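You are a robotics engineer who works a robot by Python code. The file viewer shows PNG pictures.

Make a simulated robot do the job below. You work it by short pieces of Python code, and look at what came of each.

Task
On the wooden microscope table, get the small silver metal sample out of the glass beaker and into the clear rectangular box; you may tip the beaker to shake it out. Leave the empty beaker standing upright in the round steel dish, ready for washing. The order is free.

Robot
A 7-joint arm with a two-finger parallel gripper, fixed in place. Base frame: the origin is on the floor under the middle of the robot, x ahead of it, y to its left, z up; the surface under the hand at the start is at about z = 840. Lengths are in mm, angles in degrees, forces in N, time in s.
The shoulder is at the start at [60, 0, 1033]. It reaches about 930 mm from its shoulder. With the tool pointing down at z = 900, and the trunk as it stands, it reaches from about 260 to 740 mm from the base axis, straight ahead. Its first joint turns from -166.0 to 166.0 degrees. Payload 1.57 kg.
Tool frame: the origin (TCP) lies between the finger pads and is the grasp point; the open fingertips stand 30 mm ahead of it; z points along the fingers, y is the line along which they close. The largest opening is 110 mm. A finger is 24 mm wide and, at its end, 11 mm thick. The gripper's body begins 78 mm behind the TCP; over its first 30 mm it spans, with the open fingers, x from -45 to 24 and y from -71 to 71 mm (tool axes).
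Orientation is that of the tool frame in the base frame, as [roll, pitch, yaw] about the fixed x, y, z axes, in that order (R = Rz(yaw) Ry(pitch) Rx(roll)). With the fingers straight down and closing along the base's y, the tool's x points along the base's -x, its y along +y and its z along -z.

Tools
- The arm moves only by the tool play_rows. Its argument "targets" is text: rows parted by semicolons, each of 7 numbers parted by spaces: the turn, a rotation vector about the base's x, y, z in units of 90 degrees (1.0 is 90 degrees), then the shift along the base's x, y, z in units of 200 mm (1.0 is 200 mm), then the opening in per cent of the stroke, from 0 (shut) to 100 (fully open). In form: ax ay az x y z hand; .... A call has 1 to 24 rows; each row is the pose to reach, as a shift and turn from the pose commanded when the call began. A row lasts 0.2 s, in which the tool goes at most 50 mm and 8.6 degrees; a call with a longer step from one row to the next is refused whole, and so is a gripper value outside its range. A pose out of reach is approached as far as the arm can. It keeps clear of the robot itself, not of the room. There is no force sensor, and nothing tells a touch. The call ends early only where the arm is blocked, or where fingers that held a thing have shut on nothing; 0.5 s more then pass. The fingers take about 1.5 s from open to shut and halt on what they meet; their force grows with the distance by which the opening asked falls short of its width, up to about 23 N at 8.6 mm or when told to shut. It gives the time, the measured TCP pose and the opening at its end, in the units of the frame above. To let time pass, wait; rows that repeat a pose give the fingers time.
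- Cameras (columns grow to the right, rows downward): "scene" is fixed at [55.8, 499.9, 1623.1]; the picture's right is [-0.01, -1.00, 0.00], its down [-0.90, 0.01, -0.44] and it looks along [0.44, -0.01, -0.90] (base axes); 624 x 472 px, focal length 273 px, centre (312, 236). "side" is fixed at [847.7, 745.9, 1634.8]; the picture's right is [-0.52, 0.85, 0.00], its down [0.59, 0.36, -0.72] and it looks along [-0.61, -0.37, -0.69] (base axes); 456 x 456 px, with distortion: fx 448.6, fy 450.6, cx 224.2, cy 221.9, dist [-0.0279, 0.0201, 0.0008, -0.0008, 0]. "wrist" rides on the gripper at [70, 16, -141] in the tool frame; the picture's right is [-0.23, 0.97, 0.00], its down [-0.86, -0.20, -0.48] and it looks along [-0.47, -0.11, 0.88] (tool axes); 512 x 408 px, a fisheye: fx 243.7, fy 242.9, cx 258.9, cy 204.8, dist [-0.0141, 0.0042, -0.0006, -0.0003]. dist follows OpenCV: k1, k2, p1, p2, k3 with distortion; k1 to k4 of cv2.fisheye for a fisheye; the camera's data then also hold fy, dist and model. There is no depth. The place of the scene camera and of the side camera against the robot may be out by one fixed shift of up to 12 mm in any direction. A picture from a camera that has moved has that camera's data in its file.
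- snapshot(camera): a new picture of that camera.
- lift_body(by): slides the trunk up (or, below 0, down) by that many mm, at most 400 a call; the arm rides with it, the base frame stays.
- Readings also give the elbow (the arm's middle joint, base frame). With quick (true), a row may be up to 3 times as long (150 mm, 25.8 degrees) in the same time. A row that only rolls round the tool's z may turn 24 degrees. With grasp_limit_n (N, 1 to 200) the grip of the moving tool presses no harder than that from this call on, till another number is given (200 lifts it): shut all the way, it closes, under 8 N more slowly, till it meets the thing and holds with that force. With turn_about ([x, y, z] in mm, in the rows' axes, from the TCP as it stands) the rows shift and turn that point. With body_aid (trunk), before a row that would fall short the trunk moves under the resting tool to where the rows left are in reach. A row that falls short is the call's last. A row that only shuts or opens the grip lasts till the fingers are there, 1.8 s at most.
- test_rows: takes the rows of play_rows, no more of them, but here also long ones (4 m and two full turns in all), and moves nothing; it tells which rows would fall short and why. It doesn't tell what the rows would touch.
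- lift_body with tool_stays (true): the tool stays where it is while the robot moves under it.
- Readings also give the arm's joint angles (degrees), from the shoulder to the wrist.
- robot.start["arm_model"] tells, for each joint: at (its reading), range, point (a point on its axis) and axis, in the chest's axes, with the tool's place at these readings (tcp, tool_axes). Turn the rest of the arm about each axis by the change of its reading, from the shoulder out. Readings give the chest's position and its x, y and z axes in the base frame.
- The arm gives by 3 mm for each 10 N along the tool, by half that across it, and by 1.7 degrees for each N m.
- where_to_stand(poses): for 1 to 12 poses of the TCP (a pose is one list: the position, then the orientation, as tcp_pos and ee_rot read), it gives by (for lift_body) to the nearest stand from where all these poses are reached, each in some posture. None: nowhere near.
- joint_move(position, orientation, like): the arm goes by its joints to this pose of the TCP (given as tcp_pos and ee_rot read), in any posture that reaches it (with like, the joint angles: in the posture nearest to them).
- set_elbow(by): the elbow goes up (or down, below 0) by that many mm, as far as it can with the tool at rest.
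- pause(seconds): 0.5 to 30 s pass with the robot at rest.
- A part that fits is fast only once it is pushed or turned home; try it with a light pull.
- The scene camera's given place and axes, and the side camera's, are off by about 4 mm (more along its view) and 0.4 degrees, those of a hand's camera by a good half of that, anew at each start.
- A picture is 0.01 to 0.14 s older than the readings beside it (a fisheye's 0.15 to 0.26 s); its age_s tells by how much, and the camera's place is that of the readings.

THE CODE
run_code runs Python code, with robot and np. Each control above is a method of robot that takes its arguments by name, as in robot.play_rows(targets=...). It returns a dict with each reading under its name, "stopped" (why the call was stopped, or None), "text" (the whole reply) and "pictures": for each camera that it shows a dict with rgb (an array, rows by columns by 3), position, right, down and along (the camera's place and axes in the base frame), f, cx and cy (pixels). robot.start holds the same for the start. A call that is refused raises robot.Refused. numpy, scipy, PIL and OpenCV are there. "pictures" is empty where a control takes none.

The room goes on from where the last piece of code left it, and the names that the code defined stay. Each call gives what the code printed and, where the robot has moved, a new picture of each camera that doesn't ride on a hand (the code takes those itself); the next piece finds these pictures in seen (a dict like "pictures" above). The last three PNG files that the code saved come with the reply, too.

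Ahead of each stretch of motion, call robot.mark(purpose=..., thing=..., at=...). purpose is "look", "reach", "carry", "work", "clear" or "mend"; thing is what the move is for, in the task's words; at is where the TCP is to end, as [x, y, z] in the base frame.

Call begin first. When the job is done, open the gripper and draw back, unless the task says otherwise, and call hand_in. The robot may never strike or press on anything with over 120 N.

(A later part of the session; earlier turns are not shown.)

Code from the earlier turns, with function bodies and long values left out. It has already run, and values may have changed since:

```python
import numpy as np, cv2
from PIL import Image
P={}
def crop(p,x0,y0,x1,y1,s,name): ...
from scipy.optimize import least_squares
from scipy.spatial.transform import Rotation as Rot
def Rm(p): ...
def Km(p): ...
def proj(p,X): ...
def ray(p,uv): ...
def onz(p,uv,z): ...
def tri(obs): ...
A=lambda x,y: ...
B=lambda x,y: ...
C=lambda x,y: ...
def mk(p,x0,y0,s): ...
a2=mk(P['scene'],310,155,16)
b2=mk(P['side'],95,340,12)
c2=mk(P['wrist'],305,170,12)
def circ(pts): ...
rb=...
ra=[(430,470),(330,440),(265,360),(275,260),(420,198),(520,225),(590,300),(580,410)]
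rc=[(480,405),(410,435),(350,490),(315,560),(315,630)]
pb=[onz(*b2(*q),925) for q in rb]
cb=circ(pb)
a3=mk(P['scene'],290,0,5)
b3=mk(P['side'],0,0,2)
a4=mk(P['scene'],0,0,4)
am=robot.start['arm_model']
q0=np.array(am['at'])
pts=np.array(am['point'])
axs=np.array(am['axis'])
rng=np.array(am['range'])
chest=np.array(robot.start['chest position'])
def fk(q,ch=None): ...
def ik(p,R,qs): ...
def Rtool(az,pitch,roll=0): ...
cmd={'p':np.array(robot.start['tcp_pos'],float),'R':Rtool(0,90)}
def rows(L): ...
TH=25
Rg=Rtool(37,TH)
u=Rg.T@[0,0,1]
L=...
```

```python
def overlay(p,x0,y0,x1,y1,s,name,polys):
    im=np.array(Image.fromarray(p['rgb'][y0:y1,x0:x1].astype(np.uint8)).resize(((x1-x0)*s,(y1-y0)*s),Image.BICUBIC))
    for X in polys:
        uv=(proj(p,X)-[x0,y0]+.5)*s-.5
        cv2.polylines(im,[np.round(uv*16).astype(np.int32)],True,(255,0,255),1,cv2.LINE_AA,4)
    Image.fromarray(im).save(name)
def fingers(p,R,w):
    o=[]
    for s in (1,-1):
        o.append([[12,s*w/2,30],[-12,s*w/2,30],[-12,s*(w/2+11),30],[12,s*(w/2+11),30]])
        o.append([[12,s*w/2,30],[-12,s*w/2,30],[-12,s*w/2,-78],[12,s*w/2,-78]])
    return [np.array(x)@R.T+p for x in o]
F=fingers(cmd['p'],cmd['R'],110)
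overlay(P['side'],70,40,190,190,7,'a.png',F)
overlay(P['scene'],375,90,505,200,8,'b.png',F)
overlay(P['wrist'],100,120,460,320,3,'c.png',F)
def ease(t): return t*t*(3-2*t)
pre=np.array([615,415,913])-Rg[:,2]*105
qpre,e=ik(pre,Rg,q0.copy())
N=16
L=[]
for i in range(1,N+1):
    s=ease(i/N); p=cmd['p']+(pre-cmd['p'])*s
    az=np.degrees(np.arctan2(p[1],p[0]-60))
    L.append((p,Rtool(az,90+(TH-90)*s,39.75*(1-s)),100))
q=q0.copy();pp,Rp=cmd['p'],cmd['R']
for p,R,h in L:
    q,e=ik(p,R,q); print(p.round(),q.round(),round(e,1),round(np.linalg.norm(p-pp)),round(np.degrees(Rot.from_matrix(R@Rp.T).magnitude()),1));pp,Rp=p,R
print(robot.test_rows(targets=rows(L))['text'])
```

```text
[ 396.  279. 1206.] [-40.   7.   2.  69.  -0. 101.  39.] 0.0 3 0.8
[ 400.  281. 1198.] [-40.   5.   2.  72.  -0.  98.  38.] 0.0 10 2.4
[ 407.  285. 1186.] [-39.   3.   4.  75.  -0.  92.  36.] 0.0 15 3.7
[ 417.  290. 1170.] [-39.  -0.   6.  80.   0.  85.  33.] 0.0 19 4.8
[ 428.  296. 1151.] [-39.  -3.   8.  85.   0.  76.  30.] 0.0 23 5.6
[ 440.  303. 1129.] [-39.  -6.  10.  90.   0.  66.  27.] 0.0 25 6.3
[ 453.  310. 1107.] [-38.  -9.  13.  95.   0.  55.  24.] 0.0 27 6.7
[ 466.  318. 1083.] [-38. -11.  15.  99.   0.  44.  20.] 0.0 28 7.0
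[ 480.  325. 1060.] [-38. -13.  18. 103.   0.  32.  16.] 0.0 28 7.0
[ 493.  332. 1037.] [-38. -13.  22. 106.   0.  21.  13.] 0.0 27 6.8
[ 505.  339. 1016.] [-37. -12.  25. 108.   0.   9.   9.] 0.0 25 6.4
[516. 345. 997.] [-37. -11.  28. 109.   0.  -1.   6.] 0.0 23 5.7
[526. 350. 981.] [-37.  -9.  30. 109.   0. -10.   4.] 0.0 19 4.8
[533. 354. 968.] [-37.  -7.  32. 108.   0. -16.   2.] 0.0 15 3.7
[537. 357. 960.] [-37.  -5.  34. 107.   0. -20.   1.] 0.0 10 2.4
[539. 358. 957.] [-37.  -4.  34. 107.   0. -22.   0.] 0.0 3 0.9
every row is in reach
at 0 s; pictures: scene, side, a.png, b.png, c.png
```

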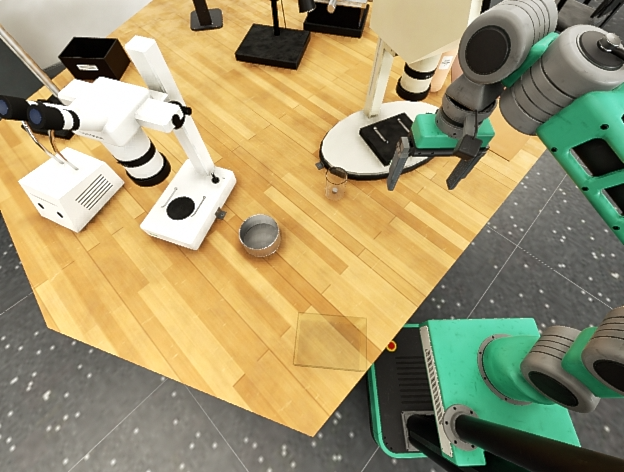

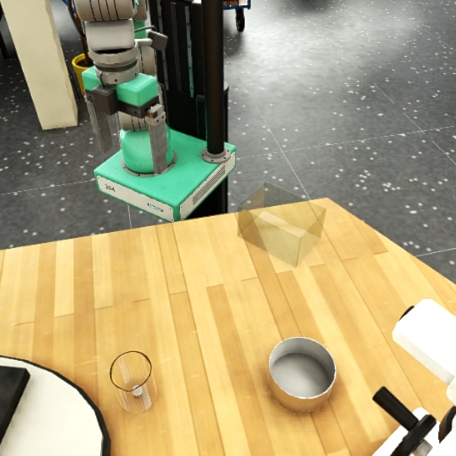

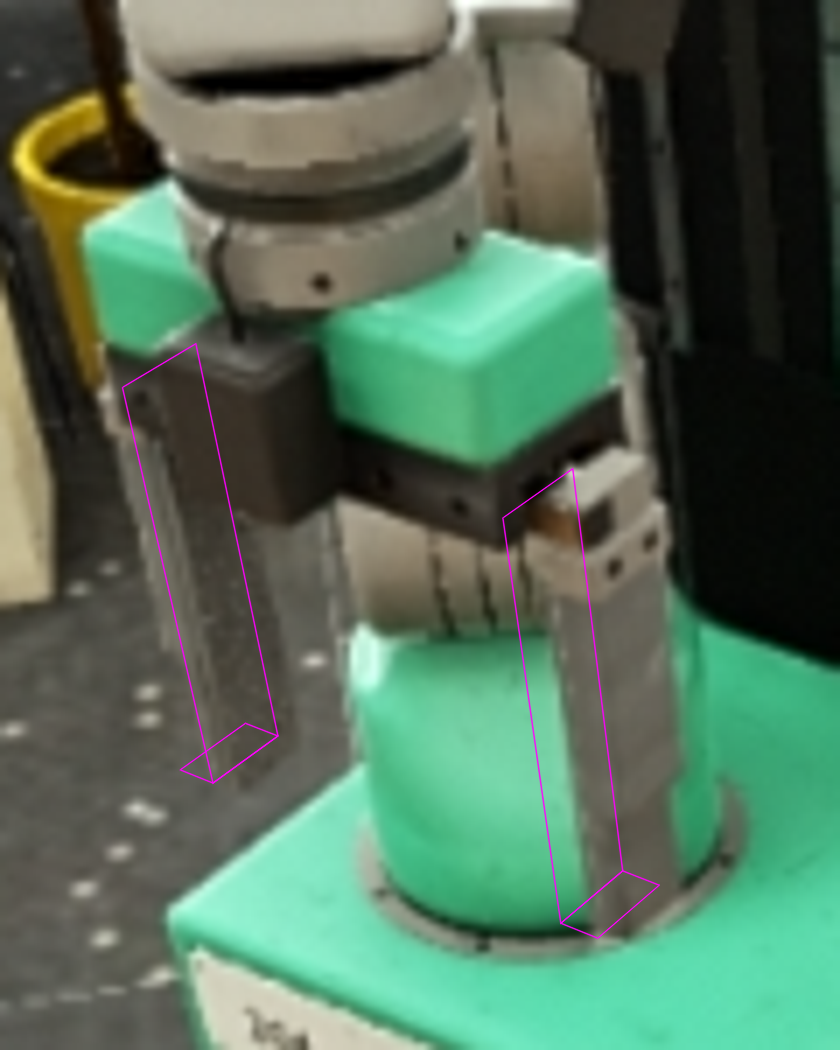

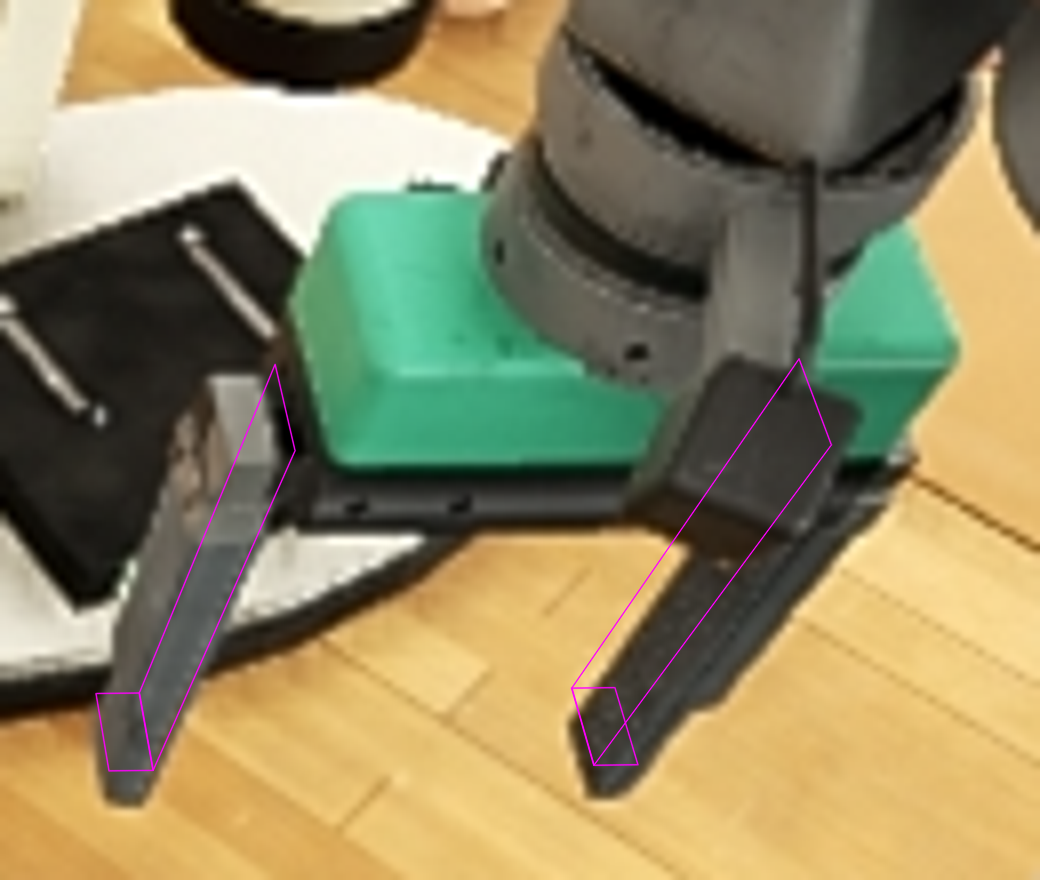

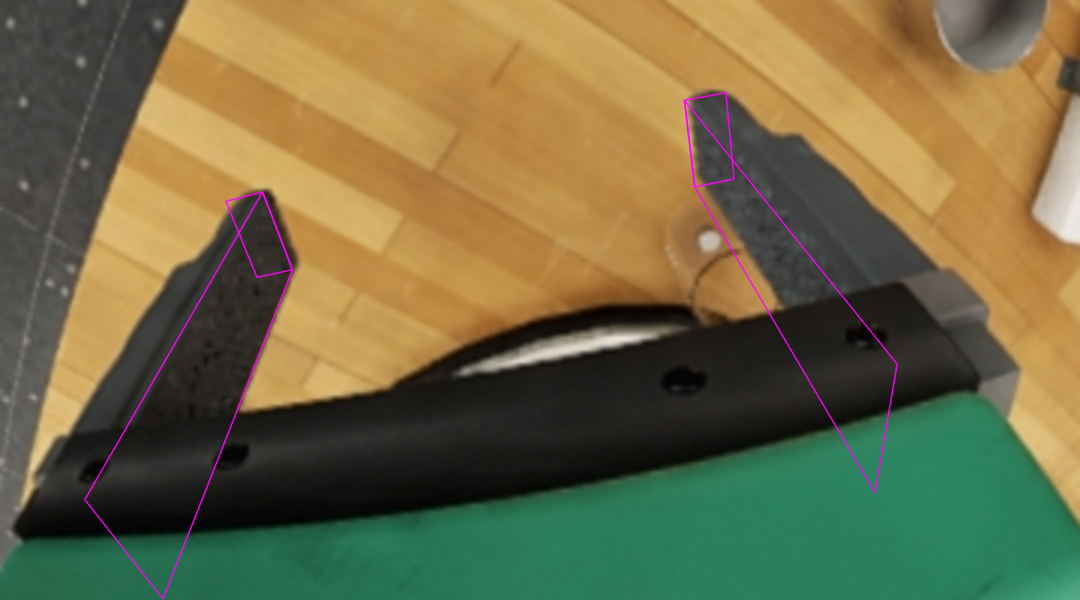

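```python
def play(L,**k):
    r=robot.play_rows(targets=rows(L),**k)
    cmd['p']=np.array(L[-1][0],float);cmd['R']=L[-1][1]
    print(r['text'],'| stopped:',r['stopped']);print('cmd',cmd['p'].round(1),Rot.from_matrix(cmd['R']).as_euler('xyz',degrees=True).round(1))
    return r
def ring(c,r,z,n=48): 
    t=np.linspace(0,2*np.pi,n,endpoint=False);return np.c_[c[0]+r*np.cos(t),c[1]+r*np.sin(t),np.full(n,z)]
robot.mark(purpose='reach',thing='glass beaker',at=[float(v) for v in pre])
r=play(L)
W1=robot.snapshot(camera='wrist')['pictures']['wrist']
crop(W1,0,0,512,408,2,'a.png')
overlay(W1,180,130,340,290,6,'b.png',[ring((616,414),34.3,930),ring((616,414),33,842)])
```

```text
time_s: 3.8
tcp_pos: [539.6, 357.8, 957.3]
ee_rot: [-179.8, 65.0, -143.0]
grip_width: 110.1
joint angles: [-36.7, -4.3, 34.3, 106.9, -0.1, -21.8, -0.1]
elbow: [139.0, 58.4, 1304.9]
joints allow a turn about the tool's z of: [170.0, -170.0]
trunk travel left (down, up): [-440.0, 150.0]
chest position: [0.1, -0.4, 1031.7]
chest axes: [[1.0, 0.0, 0.0001], [0.0, 1.0, -0.0002], [-0.0001, 0.0002, 1.0]] | stopped: None
cmd [539.  357.7 957.4] [ 180.    65.  -143.2]
at 4 s; pictures: scene, side, a.png, b.png
```

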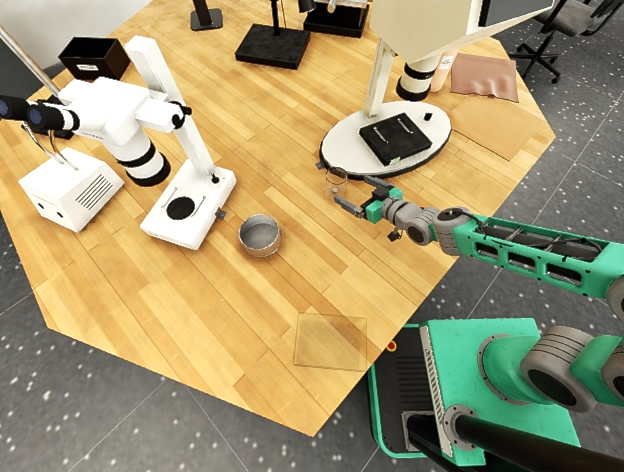

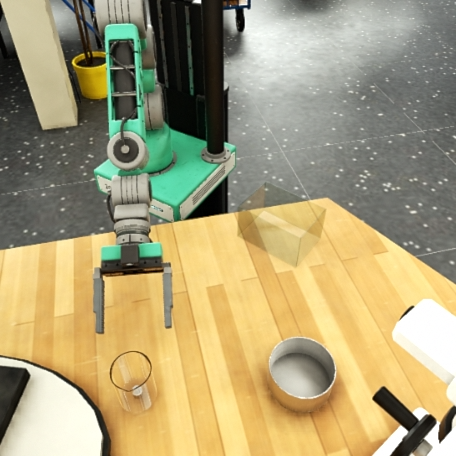

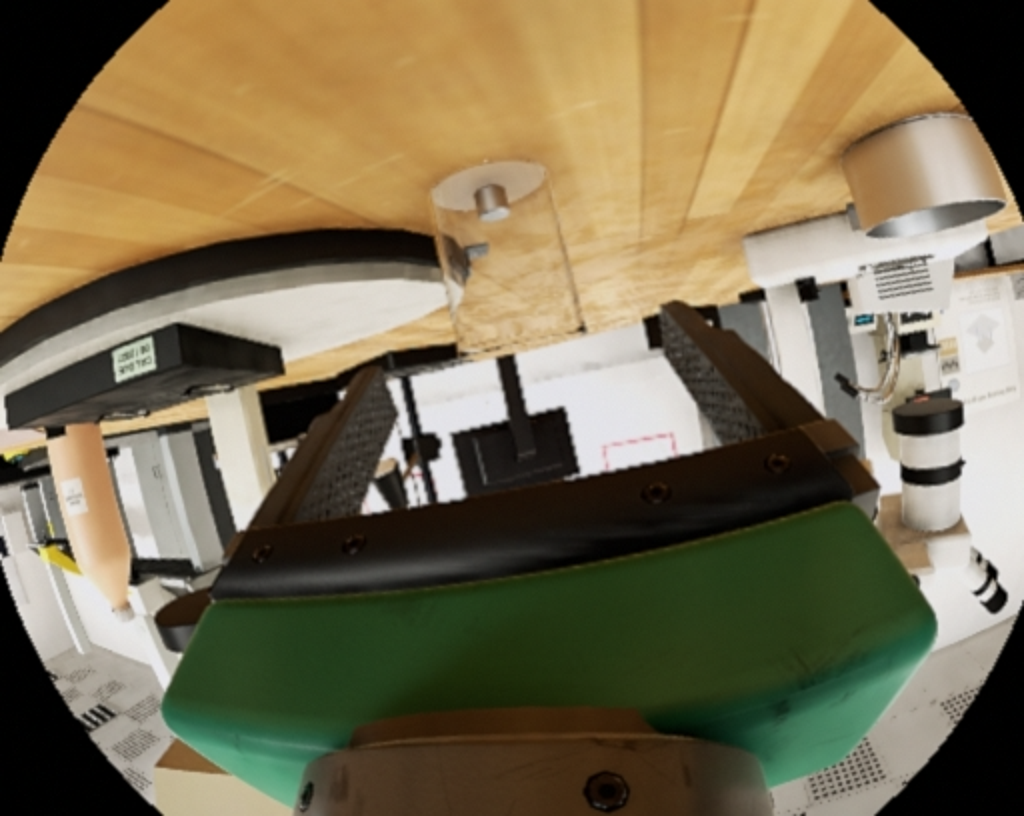

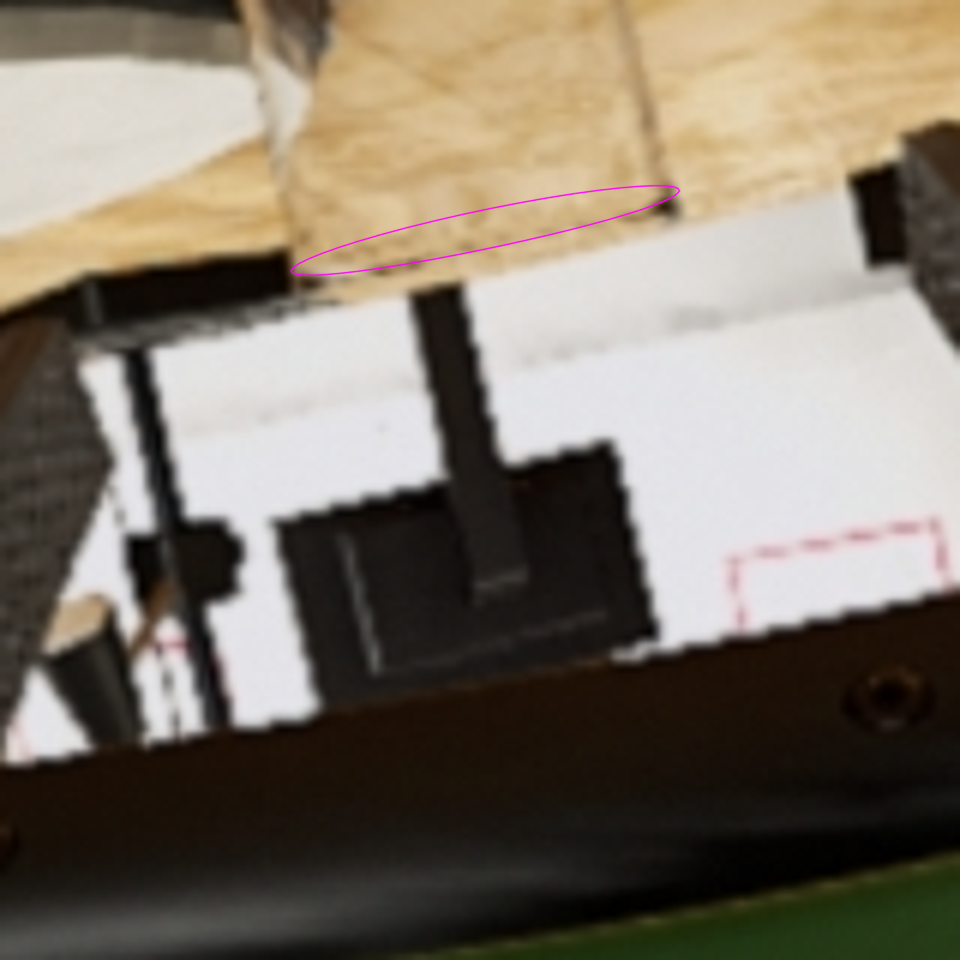

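```python
S1=dict(seen)
def Rmeas(r): return Rot.from_euler('xyz',r['ee_rot'],degrees=True).as_matrix()
F=fingers(np.array(r['tcp_pos']),Rmeas(r),110)
overlay(W1,195,65,315,195,8,'a.png',[ring((616,414),34.3,932),ring((616,414),33,840)])
overlay(S1['side'],80,230,200,425,6,'b.png',F+[ring((616,414),34.3,932)])
overlay(S1['scene'],315,155,415,250,10,'c.png',F+[ring((616,414),34.3,932)])
w1=mk(W1,0,0,2)
print(tri([w1(494,213),c2(378,365)]))
print(W1['position'])
```

```text
(array([610.7, 411.6, 861.7]), [array([ 1. , -0.4]), array([-0.3,  0.4])])
[402.9 277.4 954.6]
at 4 s; pictures: a.png, b.png, c.png
```

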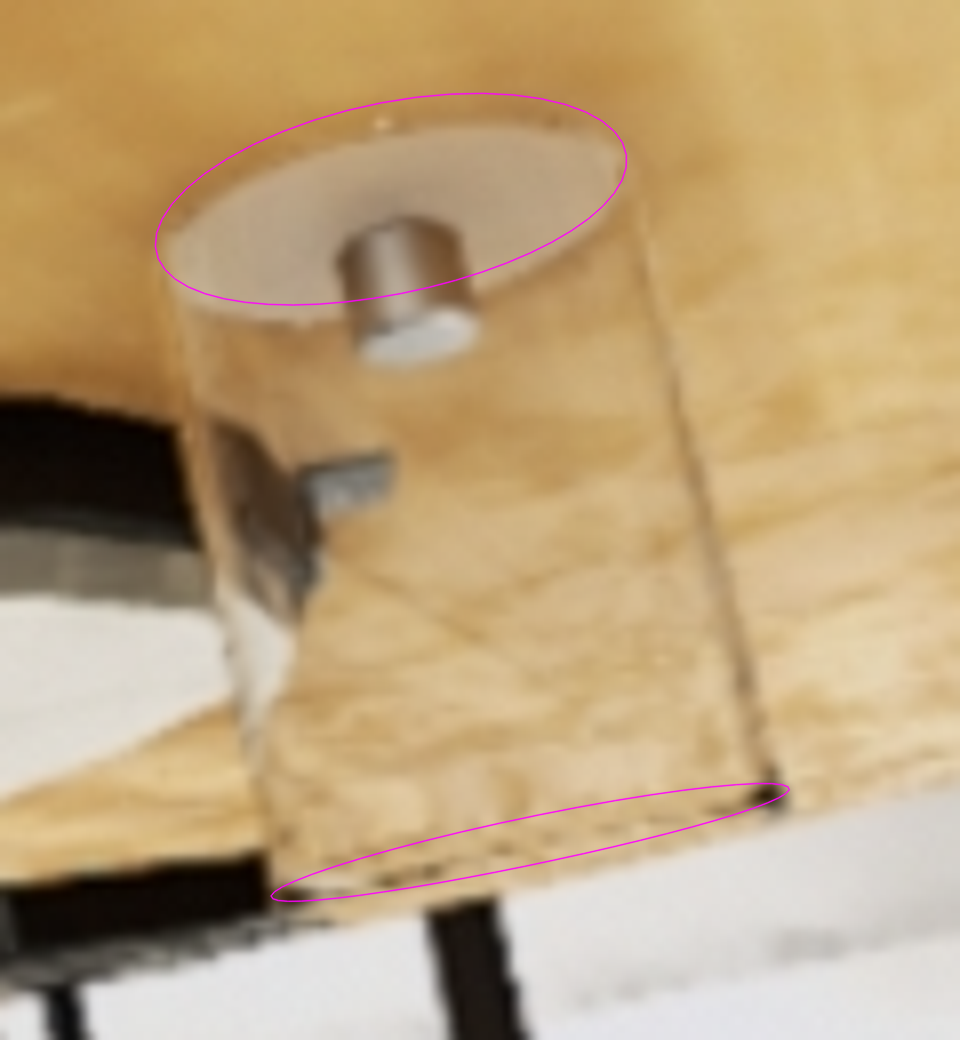

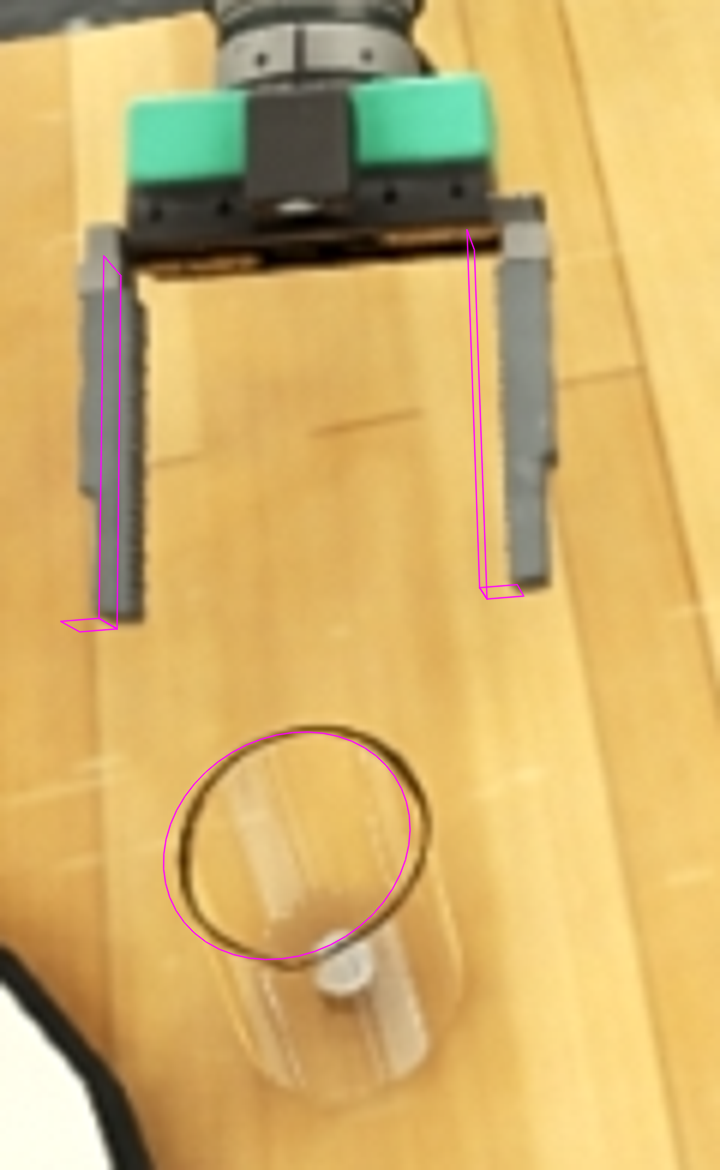

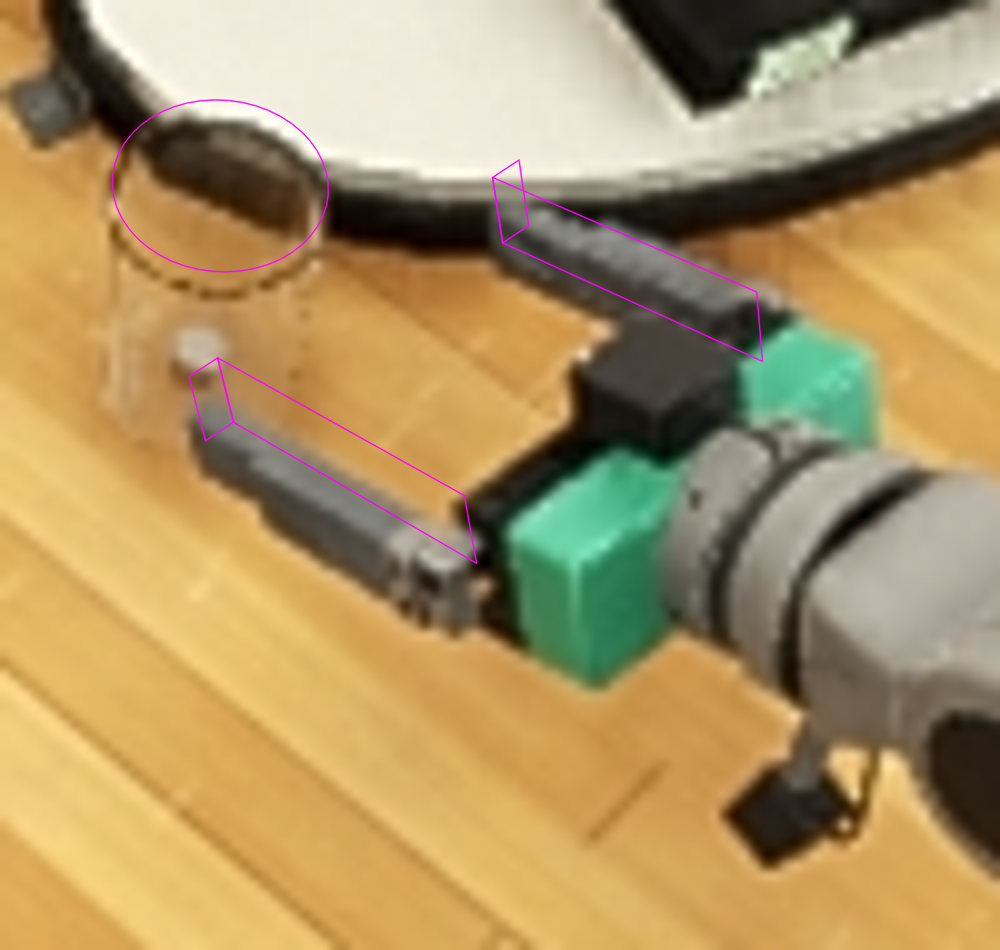

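```python
BK=np.array([619,414.2,913.])
Rg=Rtool(36.6,TH)
g=BK-Rg[:,2]*9
robot.mark(purpose='reach',thing='glass beaker',at=[float(v) for v in g])
p0=cmd['p'].copy();N=7
L=[(p0+(g-p0)*ease(i/N),Rg,100-18*ease(i/N)) for i in range(1,N+1)]+[(g,Rg,0)]
r=play(L,grasp_limit_n=16)
W2=robot.snapshot(camera='wrist')['pictures']['wrist']
crop(W2,0,0,512,408,2,'a.png')
s=robot.snapshot(camera='side')['pictures']['side']
crop(s,80,290,200,425,7,'b.png')
```

```text
time_s: 7.4
tcp_pos: [613.2, 408.9, 916.1]
ee_rot: [-179.9, 65.2, -143.4]
grip_width: 70.3
joint angles: [-36.3, 15.4, 33.3, 87.4, -0.4, -21.3, -0.4]
elbow: [205.8, 108.5, 1258.5]
joints allow a turn about the tool's z of: [170.0, -170.0]
trunk travel left (down, up): [-440.0, 150.0]
chest position: [0.2, -0.5, 1031.7]
chest axes: [[1.0, 0.0, 0.0], [0.0, 1.0, -0.0001], [0.0, 0.0001, 1.0]] | stopped: None
cmd [612.5 409.3 916.8] [ 180.    65.  -143.4]
at 7 s; pictures: scene, side, a.png, b.png
```

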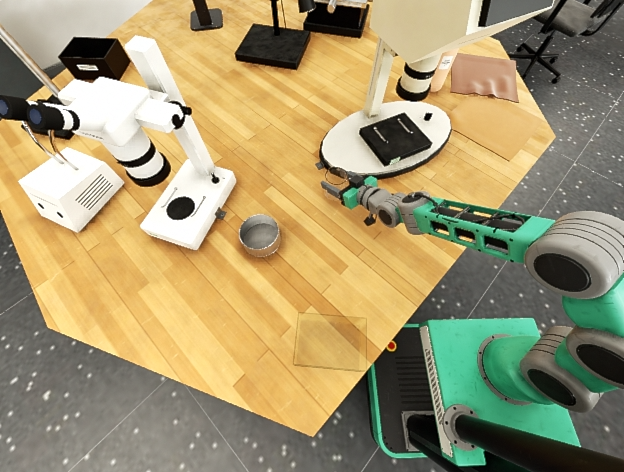

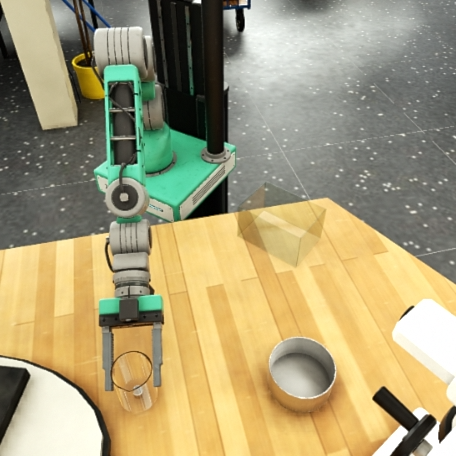

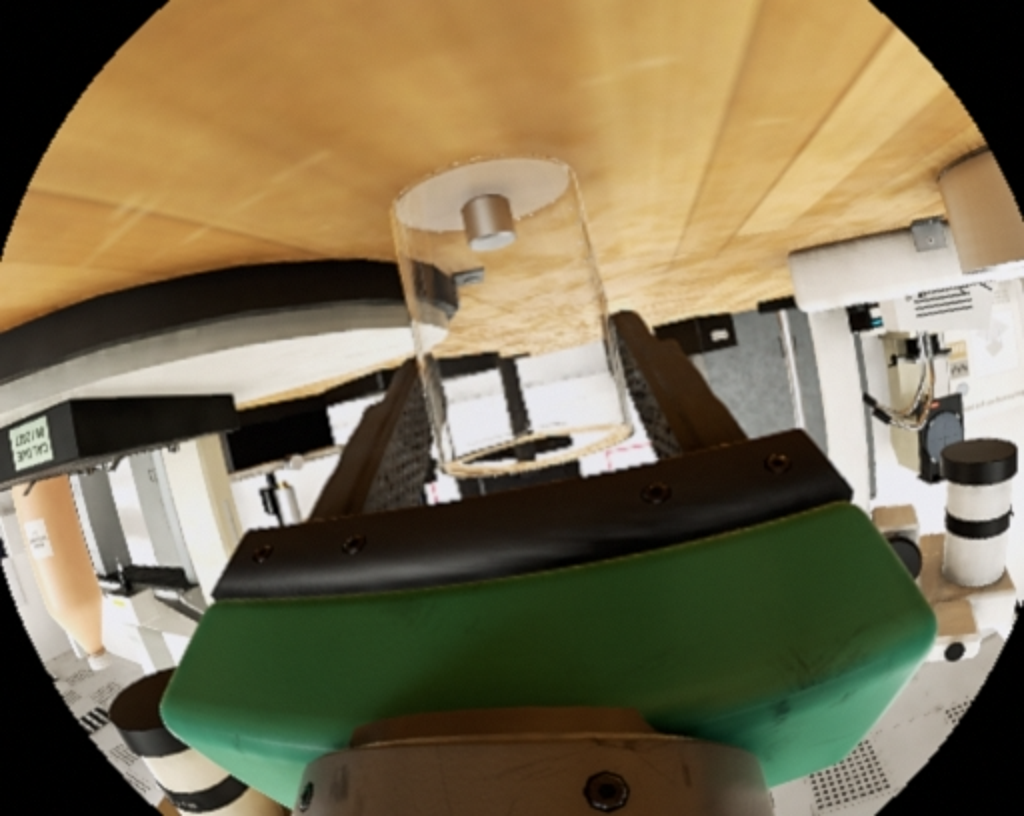

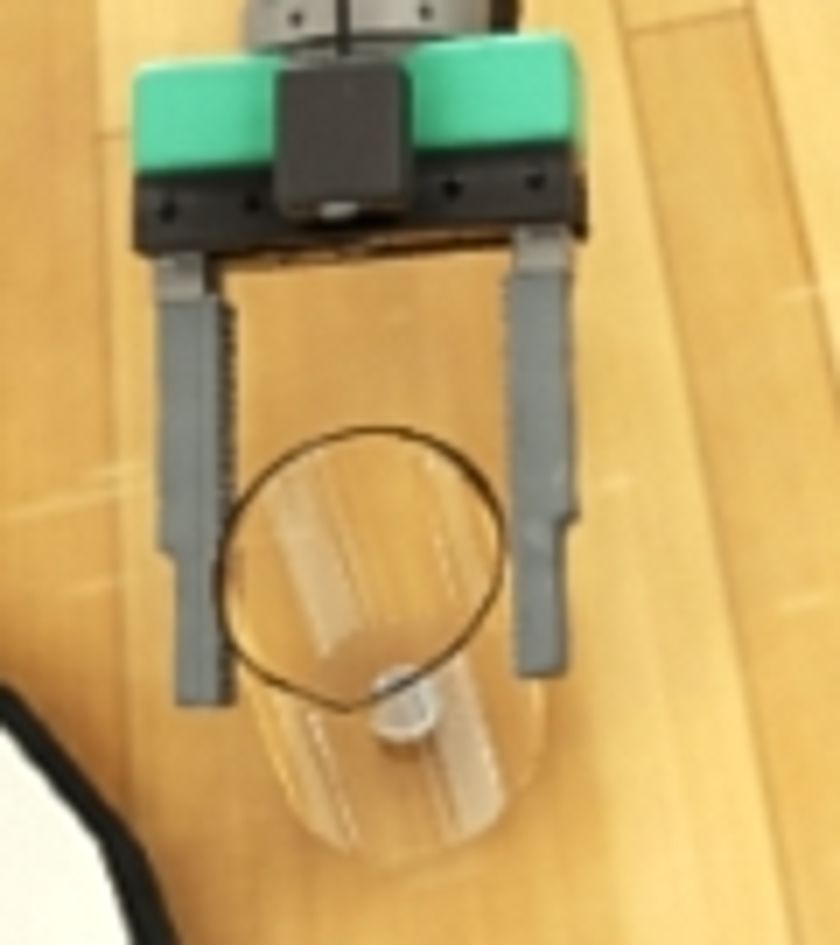

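```python
print(robot.snapshot(camera='side').get('grip_width'))
rG=r
# small bundle adjustment of the two fixed cameras
def adj(p,v):
    q=dict(p);Rr=Rot.from_rotvec(np.radians(v[3:])).as_matrix();q['position']=p['position']+v[:3]
    for k in('right','down','along'):q[k]=Rr@p[k]
    return q
F0=np.array([[394,277.8+60,1179.1],[394,277.8-60,1179.1]]);F1=np.array([F[0].mean(0),F[2].mean(0)])
known=[('scene',F0,[-.3,4.1]),('side',F0,[3.1,.4]),('scene',F1,[0,3.3]),('side',F1,[4.6,-1.3])]
tp=[((513,506),(467,469),(612,170)),((483,539),(534,456),(631,143)),((581,433),(319,498),(570,234)),((553,464),(386,485),(587,205)),((442,578),(607,442),(656,112)),((410,613),(668,430),(673,88))]
bx=[((315,689),(842,271)),((587,711),(591,153)),((586,926),(702,47)),((295,900),(944,158)),((158,367),(851,790)),((466,142),(163,804))]
def cams(v): return {'scene':adj(P['scene'],np.r_[v[:3]+v[18:21],v[3:6]]),'side':adj(P['side'],np.r_[v[6:9]+v[18:21],v[9:12]]),'wrist':adj(P['wrist'],v[12:18])}
def res(v):
    c=cams(v);o=[v[:3]/3,v[3:6]/.3,v[6:9]/3,v[9:12]/.3,v[12:15]/1.5,v[15:18]/.2,v[18:21]/6]
    for n,X,d in known:o.append((proj(c[n],X)-proj(P[n],X)-d).ravel()/.5)
    X=v[21:].reshape(-1,3)
    for x,t in zip(X,tp+bx):
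        for n,f,uv in zip(('scene','side','wrist'),(A,B,C),t):o.append((proj(c[n],x)[0]-f(*uv)[1])/.5)
    o.append((X[:6,2]-840)/1.5)
    return np.concatenate(o)
X0=np.array([tri([A(*t[0]),B(*t[1])])[0] for t in tp+bx])
sol=least_squares(res,np.r_[np.zeros(21),X0.ravel()]);CC=cams(sol.x);XX=sol.x[21:].reshape(-1,3)
print(sol.x[:21].round(2),np.abs(sol.fun).max());print(XX[6:].round(1))
BOX=XX[6:10];BC=BOX.mean(0);print('box centre',BC.round(1))
# model of hand + beaker in the tool frame
def boxpts(x,y,z,st=6):
    G=np.meshgrid(*[np.linspace(a,b,max(2,int(abs(b-a)/st)+1)) for a,b in(x,y,z)]);return np.c_[G[0].ravel(),G[1].ravel(),G[2].ravel()]
toT=lambda X:(np.array(X)-g)@Rg
BEAK=toT(np.vstack([ring(BK,36,z) for z in np.linspace(840,932,14)]));RIM=toT(ring(BK,34,932,180));u=Rg.T@[0,0,1]
HAND=np.vstack([boxpts((-12,12),(35,51),(-78,30)),boxpts((-12,12),(-51,-35),(-78,30)),boxpts((-27,27),(-60,60),(-125,-78)),boxpts((-48,0),(-18,18),(-125,-78)),boxpts((50,102),(-8,45),(-180,-125)),boxpts((-45,45),(-45,45),(-290,-125),10)])
ALL=np.vstack([BEAK,HAND])
from scipy.spatial import cKDTree
wall=np.vstack([np.c_[np.linspace(BOX[i,:2],BOX[(i+1)%4,:2],60),np.full(60,z)] for i in range(4) for z in np.linspace(840,BC[2],25)]);WT=cKDTree(wall)
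def clear(p,R): return WT.query(ALL@R.T+p)[0].min()
def lip(R):
    X=RIM@R.T;return X[X[:,2].argmin()]
for roll,pit in[(70,25),(90,23),(105,21),(120,19),(135,17),(145,15),(160,12)]:
    R=Rtool(83,pit,roll);l=lip(R);p=np.r_[BC[:2]+[-12,5]-l[:2],1060]
    while clear(p,R)>15:p[2]-=1
    print(roll,pit,'tilt',round(np.degrees(np.arccos((R@u)[2]))),(R@u).round(2),'tcp',p.round(),'lip',(p+l).round())
```

```text
None
[ 0.55  0.14  1.15  0.16 -0.24 -0.19  0.56 -0.13 -0.27 -0.28 -0.22 -0.07
  1.09 -0.29  0.55 -0.03 -0.18  0.01  4.46  0.03  3.52] 1.2525731185118723
[[192.7 533.2 938.4]
 [176.9 366.4 934.5]
 [ 58.6 378.7 936. ]
 [ 74.7 544.8 933.8]
 [442.9 656.1 892.5]
 [620.5 414.5 932.2]]
box centre [125.7 455.8 935.7]
70 25 tilt 63 [ 0.81 -0.35  0.46] tcp [  83.  465. 1005.] lip [114. 461. 980.]
90 23 tilt 80 [ 0.85 -0.5   0.17] tcp [  92.  465. 1002.] lip [114. 461. 968.]
105 21 tilt 94 [ 0.81 -0.58 -0.07] tcp [  99.  462. 1002.] lip [114. 461. 964.]
120 19 tilt 107 [ 0.71 -0.64 -0.29] tcp [106. 458. 995.] lip [114. 461. 954.]
135 17 tilt 119 [ 0.56 -0.67 -0.49] tcp [113. 452. 988.] lip [114. 461. 946.]
145 15 tilt 127 [ 0.44 -0.66 -0.61] tcp [116. 448. 984.] lip [114. 461. 943.]
160 12 tilt 138 [ 0.24 -0.62 -0.75] tcp [117. 440. 981.] lip [114. 461. 942.]
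at 7 s; pictures: none, as the robot has not moved
```

```python
from scipy.interpolate import PchipInterpolator
def bez(Pn,s):
    Pn=[np.array(x,float) for x in Pn]
    while len(Pn)>1:Pn=[a+(b-a)*s for a,b in zip(Pn,Pn[1:])]
    return Pn[0]
def trap(t,a=.25,b=.25):
    v=1/(1-a/2-b/2)
    if t<a:return v*t*t/(2*a)
    if t>1-b:return 1-v*(1-t)**2/(2*b)
    return v*(t-a/2)
azof=lambda p:np.degrees(np.arctan2(p[1],p[0]-60))
def report(L,pp,Rp,q):
    for p,R,h in L:
        q,e=ik(p,R,q); print(p.round(),q.round(),round(e,1),'step',round(np.linalg.norm(p-pp)),round(np.degrees(Rot.from_matrix(R@Rp.T).magnitude()),1),'tilt',round(np.degrees(np.arccos(min(1,(R@u)[2])))),'clr',round(clear(p,R)),'low',round((ALL@R.T+p)[:,2].min()));pp,Rp=p,R
    return q
E1=np.array([84,474,1020.])
N=23;Lc=[]
for i in range(1,N+1):
    s=trap(i/N,.25,.3);p=bez([g,g+[-5,0,125],[300,450,1075],E1],s)
    k=np.clip((s-.3)/.7,0,1)
    Lc.append((p,Rtool(36.6+(85-36.6)*(azof(p)-azof(g))/(azof(E1)-azof(g)),25,62*trap(k,.3,1e-6)),0))
q=report(Lc,g,Rg,np.array(r['joint angles']))
key=np.array([[62,84,474,1020,25,85],[90,90,474,1008,23,84.5],[105,96,472,1004,21,84],[120,103,468,998,19,83.5],[135,110,462,991,17,83],[146,113,458,987,15,83],[162,115,450,984,12,83]])
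PF=PchipInterpolator(key[:,0],key[:,1:])
def pour(ro):
    v=PF(ro);return (v[:3],Rtool(v[4],v[3],ro),0)
Lp=[pour(x) for x in [65,71,78,85,92,98,103,108,112.5,117,121.5,126,130.5,135,139,142.5,145,146]]
q=report(Lp,*Lc[-1][:2],q)
print(robot.test_rows(targets=rows(Lc))['text'])
print(robot.test_rows(targets=rows(Lc[::2]+Lp[1::2]+[pour(162)]))['text'])
```

```text
[612. 409. 919.] [-37.  15.  33.  87.  -0. -21.  -0.] 0.0 step 2 0.0 tilt 0 clr 213 low 842
[612. 409. 925.] [-37.  14.  33.  88.  -0. -20.  -0.] 0.0 step 6 0.0 tilt 0 clr 214 low 848
[610. 410. 934.] [-37.  13.  32.  88.  -0. -19.  -0.] 0.0 step 9 0.1 tilt 0 clr 216 low 857
[605. 410. 946.] [-37.  11.  32.  89.   0. -18.  -0.] 0.0 step 13 0.3 tilt 0 clr 218 low 869
[596. 411. 961.] [-38.   9.  32.  91.   0. -17.   0.] 0.0 step 17 0.5 tilt 0 clr 219 low 884
[580. 413. 977.] [-39.   5.  31.  94.   0. -15.   0.] 0.0 step 23 0.9 tilt 0 clr 219 low 901
[559. 416. 993.] [-40.   2.  31.  97.   0. -14.   0.] 0.0 step 26 1.3 tilt 0 clr 205 low 916
[ 534.  419. 1006.] [-42.  -3.  30. 100.   0. -13.   0.] 0.0 step 29 1.6 tilt 0 clr 187 low 929
[ 504.  423. 1018.] [-44.  -7.  30. 104.   1. -12.   1.] 0.0 step 32 1.8 tilt 1 clr 168 low 940
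[ 471.  427. 1027.] [-47. -11.  30. 108.   1. -12.   4.] 0.0 step 35 2.9 tilt 4 clr 147 low 948
[ 435.  432. 1035.] [-50. -16.  30. 112.   1. -11.   9.] 0.0 step 37 4.3 tilt 8 clr 127 low 954
[ 397.  436. 1040.] [-53. -20.  29. 116.   1. -10.  16.] 0.0 step 39 5.6 tilt 13 clr 107 low 957
[ 357.  441. 1044.] [-57. -24.  29. 120.   2. -10.  22.] 0.0 step 41 5.7 tilt 19 clr 95 low 959
[ 316.  447. 1045.] [-62. -27.  28. 123.   2.  -9.  29.] 0.0 step 42 5.8 tilt 25 clr 87 low 960
[ 273.  452. 1045.] [-66. -30.  28. 126.   3.  -9.  35.] 0.0 step 43 5.9 tilt 30 clr 59 low 960
[ 231.  457. 1043.] [-72. -32.  28. 129.   3.  -9.  42.] 0.0 step 43 6.0 tilt 36 clr 34 low 959
[ 191.  462. 1039.] [-77. -34.  28. 130.   4.  -9.  48.] 0.0 step 40 5.7 tilt 41 clr 24 low 957
[ 157.  466. 1035.] [-81. -34.  28. 131.   4. -10.  53.] 0.0 step 34 4.8 tilt 46 clr 37 low 954
[ 130.  469. 1030.] [-85. -34.  29. 132.   5. -11.  58.] 0.0 step 27 3.9 tilt 49 clr 30 low 952
[ 110.  471. 1026.] [-87. -34.  29. 132.   5. -12.  61.] 0.0 step 21 3.1 tilt 52 clr 15 low 949
[  95.  473. 1023.] [-89. -34.  29. 132.   5. -12.  64.] 0.0 step 15 2.2 tilt 54 clr 14 low 947
[  87.  474. 1021.] [-90. -34.  30. 132.   5. -13.  65.] 0.0 step 9 1.3 tilt 55 clr 19 low 946
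[  84.  474. 1020.] [-90. -34.  30. 132.   5. -13.  65.] 0.0 step 3 0.4 tilt 56 clr 21 low 945
[  84.  474. 1018.] [-90. -33.  30. 132.   5. -13.  68.] 0.0 step 2 3.0 tilt 58 clr 22 low 946
[  85.  474. 1015.] [-90. -33.  31. 132.   5. -14.  75.] 0.0 step 3 6.0 tilt 64 clr 24 low 947
[  87.  474. 1012.] [-90. -33.  31. 132.   5. -16.  82.] 0.0 step 3 7.1 tilt 70 clr 24 low 950
[  89.  474. 1010.] [-90. -33.  32. 132.   5. -17.  89.] 0.0 step 3 7.1 tilt 76 clr 20 low 950
[  91.  474. 1007.] [-90. -33.  32. 132.   5. -19.  96.] 0.0 step 3 7.1 tilt 82 clr 16 low 948
[  93.  473. 1006.] [-89. -33.  33. 132.   5. -20. 102.] 0.0 step 3 6.1 tilt 88 clr 15 low 946
[  95.  472. 1005.] [-89. -33.  34. 133.   5. -22. 106.] 0.0 step 3 5.1 tilt 92 clr 15 low 945
[  97.  471. 1003.] [-88. -33.  34. 133.   5. -23. 111.] 0.0 step 3 5.1 tilt 97 clr 15 low 944
[  99.  470. 1001.] [-88. -33.  35. 133.   4. -25. 116.] 0.0 step 3 4.6 tilt 100 clr 15 low 942
[102. 469. 999.] [-88. -33.  35. 134.   4. -26. 120.] 0.0 step 3 4.6 tilt 104 clr 15 low 941
[104. 467. 997.] [-87. -33.  36. 134.   4. -27. 124.] 0.0 step 3 4.6 tilt 108 clr 15 low 941
[106. 466. 995.] [-87. -34.  36. 134.   4. -29. 129.] 0.0 step 4 4.6 tilt 112 clr 14 low 940
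[108. 464. 993.] [-86. -34.  37. 135.   3. -30. 133.] 0.0 step 4 4.6 tilt 116 clr 14 low 940
[110. 462. 991.] [-86. -34.  38. 135.   3. -32. 137.] 0.0 step 3 4.6 tilt 119 clr 14 low 940
[111. 461. 989.] [-85. -34.  38. 135.   3. -33. 141.] 0.0 step 3 4.1 tilt 123 clr 14 low 940
[112. 459. 988.] [-85. -34.  39. 135.   2. -35. 144.] 0.0 step 2 3.6 tilt 125 clr 14 low 941
[113. 458. 987.] [-85. -34.  39. 135.   2. -36. 146.] 0.0 step 1 2.5 tilt 127 clr 13 low 942
[113. 458. 987.] [-84. -34.  39. 135.   2. -36. 147.] 0.0 step 1 1.0 tilt 128 clr 13 low 942
every row is in reach
every row is in reach
at 7 s; pictures: scene, side
```

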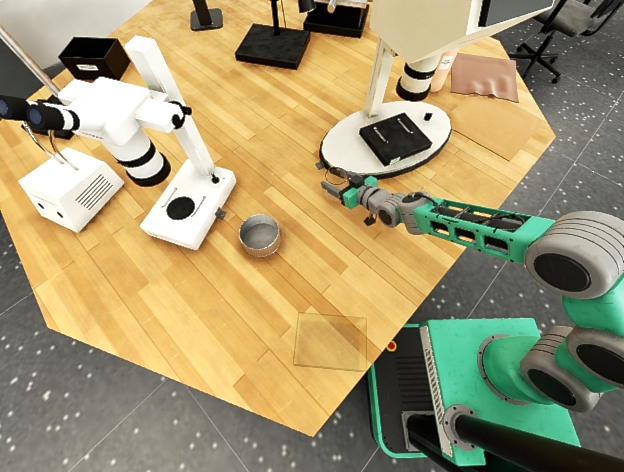

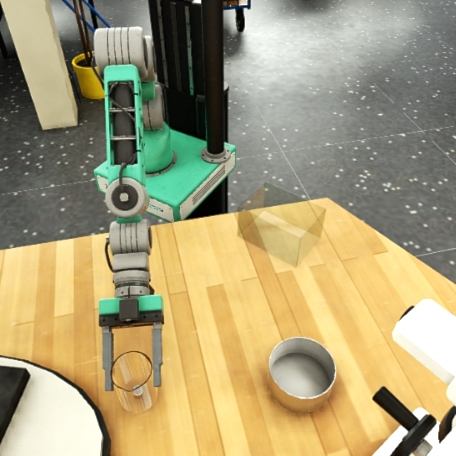

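```python
E1=np.array([88,474,1030.])
N=22;Lc=[]
for i in range(1,N+1):
    s=trap(i/N,.25,.3);p=bez([g,g+[-5,0,125],[300,450,1075],E1],s)
    k=np.clip((s-.3)/.7,0,1)
    Lc.append((p,Rtool(36.6+(85-36.6)*(azof(p)-azof(g))/(azof(E1)-azof(g)),25,60*trap(k,.3,1e-6)),0))
print(min(clear(p,R) for p,R,h in Lc))
robot.mark(purpose='carry',thing='glass beaker with the metal sample, to the clear box',at=[float(v) for v in E1])
r=play(Lc)
def look(r,tag=''):
    D={c:robot.snapshot(camera=c)['pictures'][c] for c in('scene','side','wrist')}
    for c in('scene','side'):D[c]=dict(CC[c],rgb=D[c]['rgb'])
    return D
def beakpolys(r):
    p=np.array(r['tcp_pos']);R=Rmeas(r);return [toT(ring(BK,34,z))@R.T+p for z in(840,932)]
D=look(r)
overlay(D['wrist'],0,0,512,408,2,'a.png',beakpolys(r)+[np.vstack([np.linspace(BOX[i],BOX[(i+1)%4],20) for i in range(4)])])
overlay(D['side'],190,120,350,280,6,'b.png',beakpolys(r))
overlay(D['scene'],270,290,400,410,7,'c.png',beakpolys(r)+[BOX])
```

```text
19.923092264418777
time_s: 9.7
tcp_pos: [499.8, 422.9, 1017.8]
ee_rot: [177.0, 64.8, -139.5]
grip_width: 51.9
joint angles: [-43.9, -7.8, 30.6, 104.8, 0.1, -12.5, 1.5]
elbow: [112.5, 50.2, 1318.6]
joints allow a turn about the tool's z of: [170.0, -170.0]
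trunk travel left (down, up): [-440.0, 150.0]
chest position: [0.3, -0.4, 1031.7]
chest axes: [[1.0, 0.0, -0.0001], [0.0, 1.0, -0.0002], [0.0001, 0.0002, 1.0]]
stopped in row 9: the held thing left the tool; the commanded pose is now the measured one | stopped: stopped in row 9: the held thing left the tool; the commanded pose is now the measured one
cmd [  88.  474. 1030.] [ 118.3   26.9 -171.3]
at 10 s; pictures: scene, side, a.png, b.png, c.png
```

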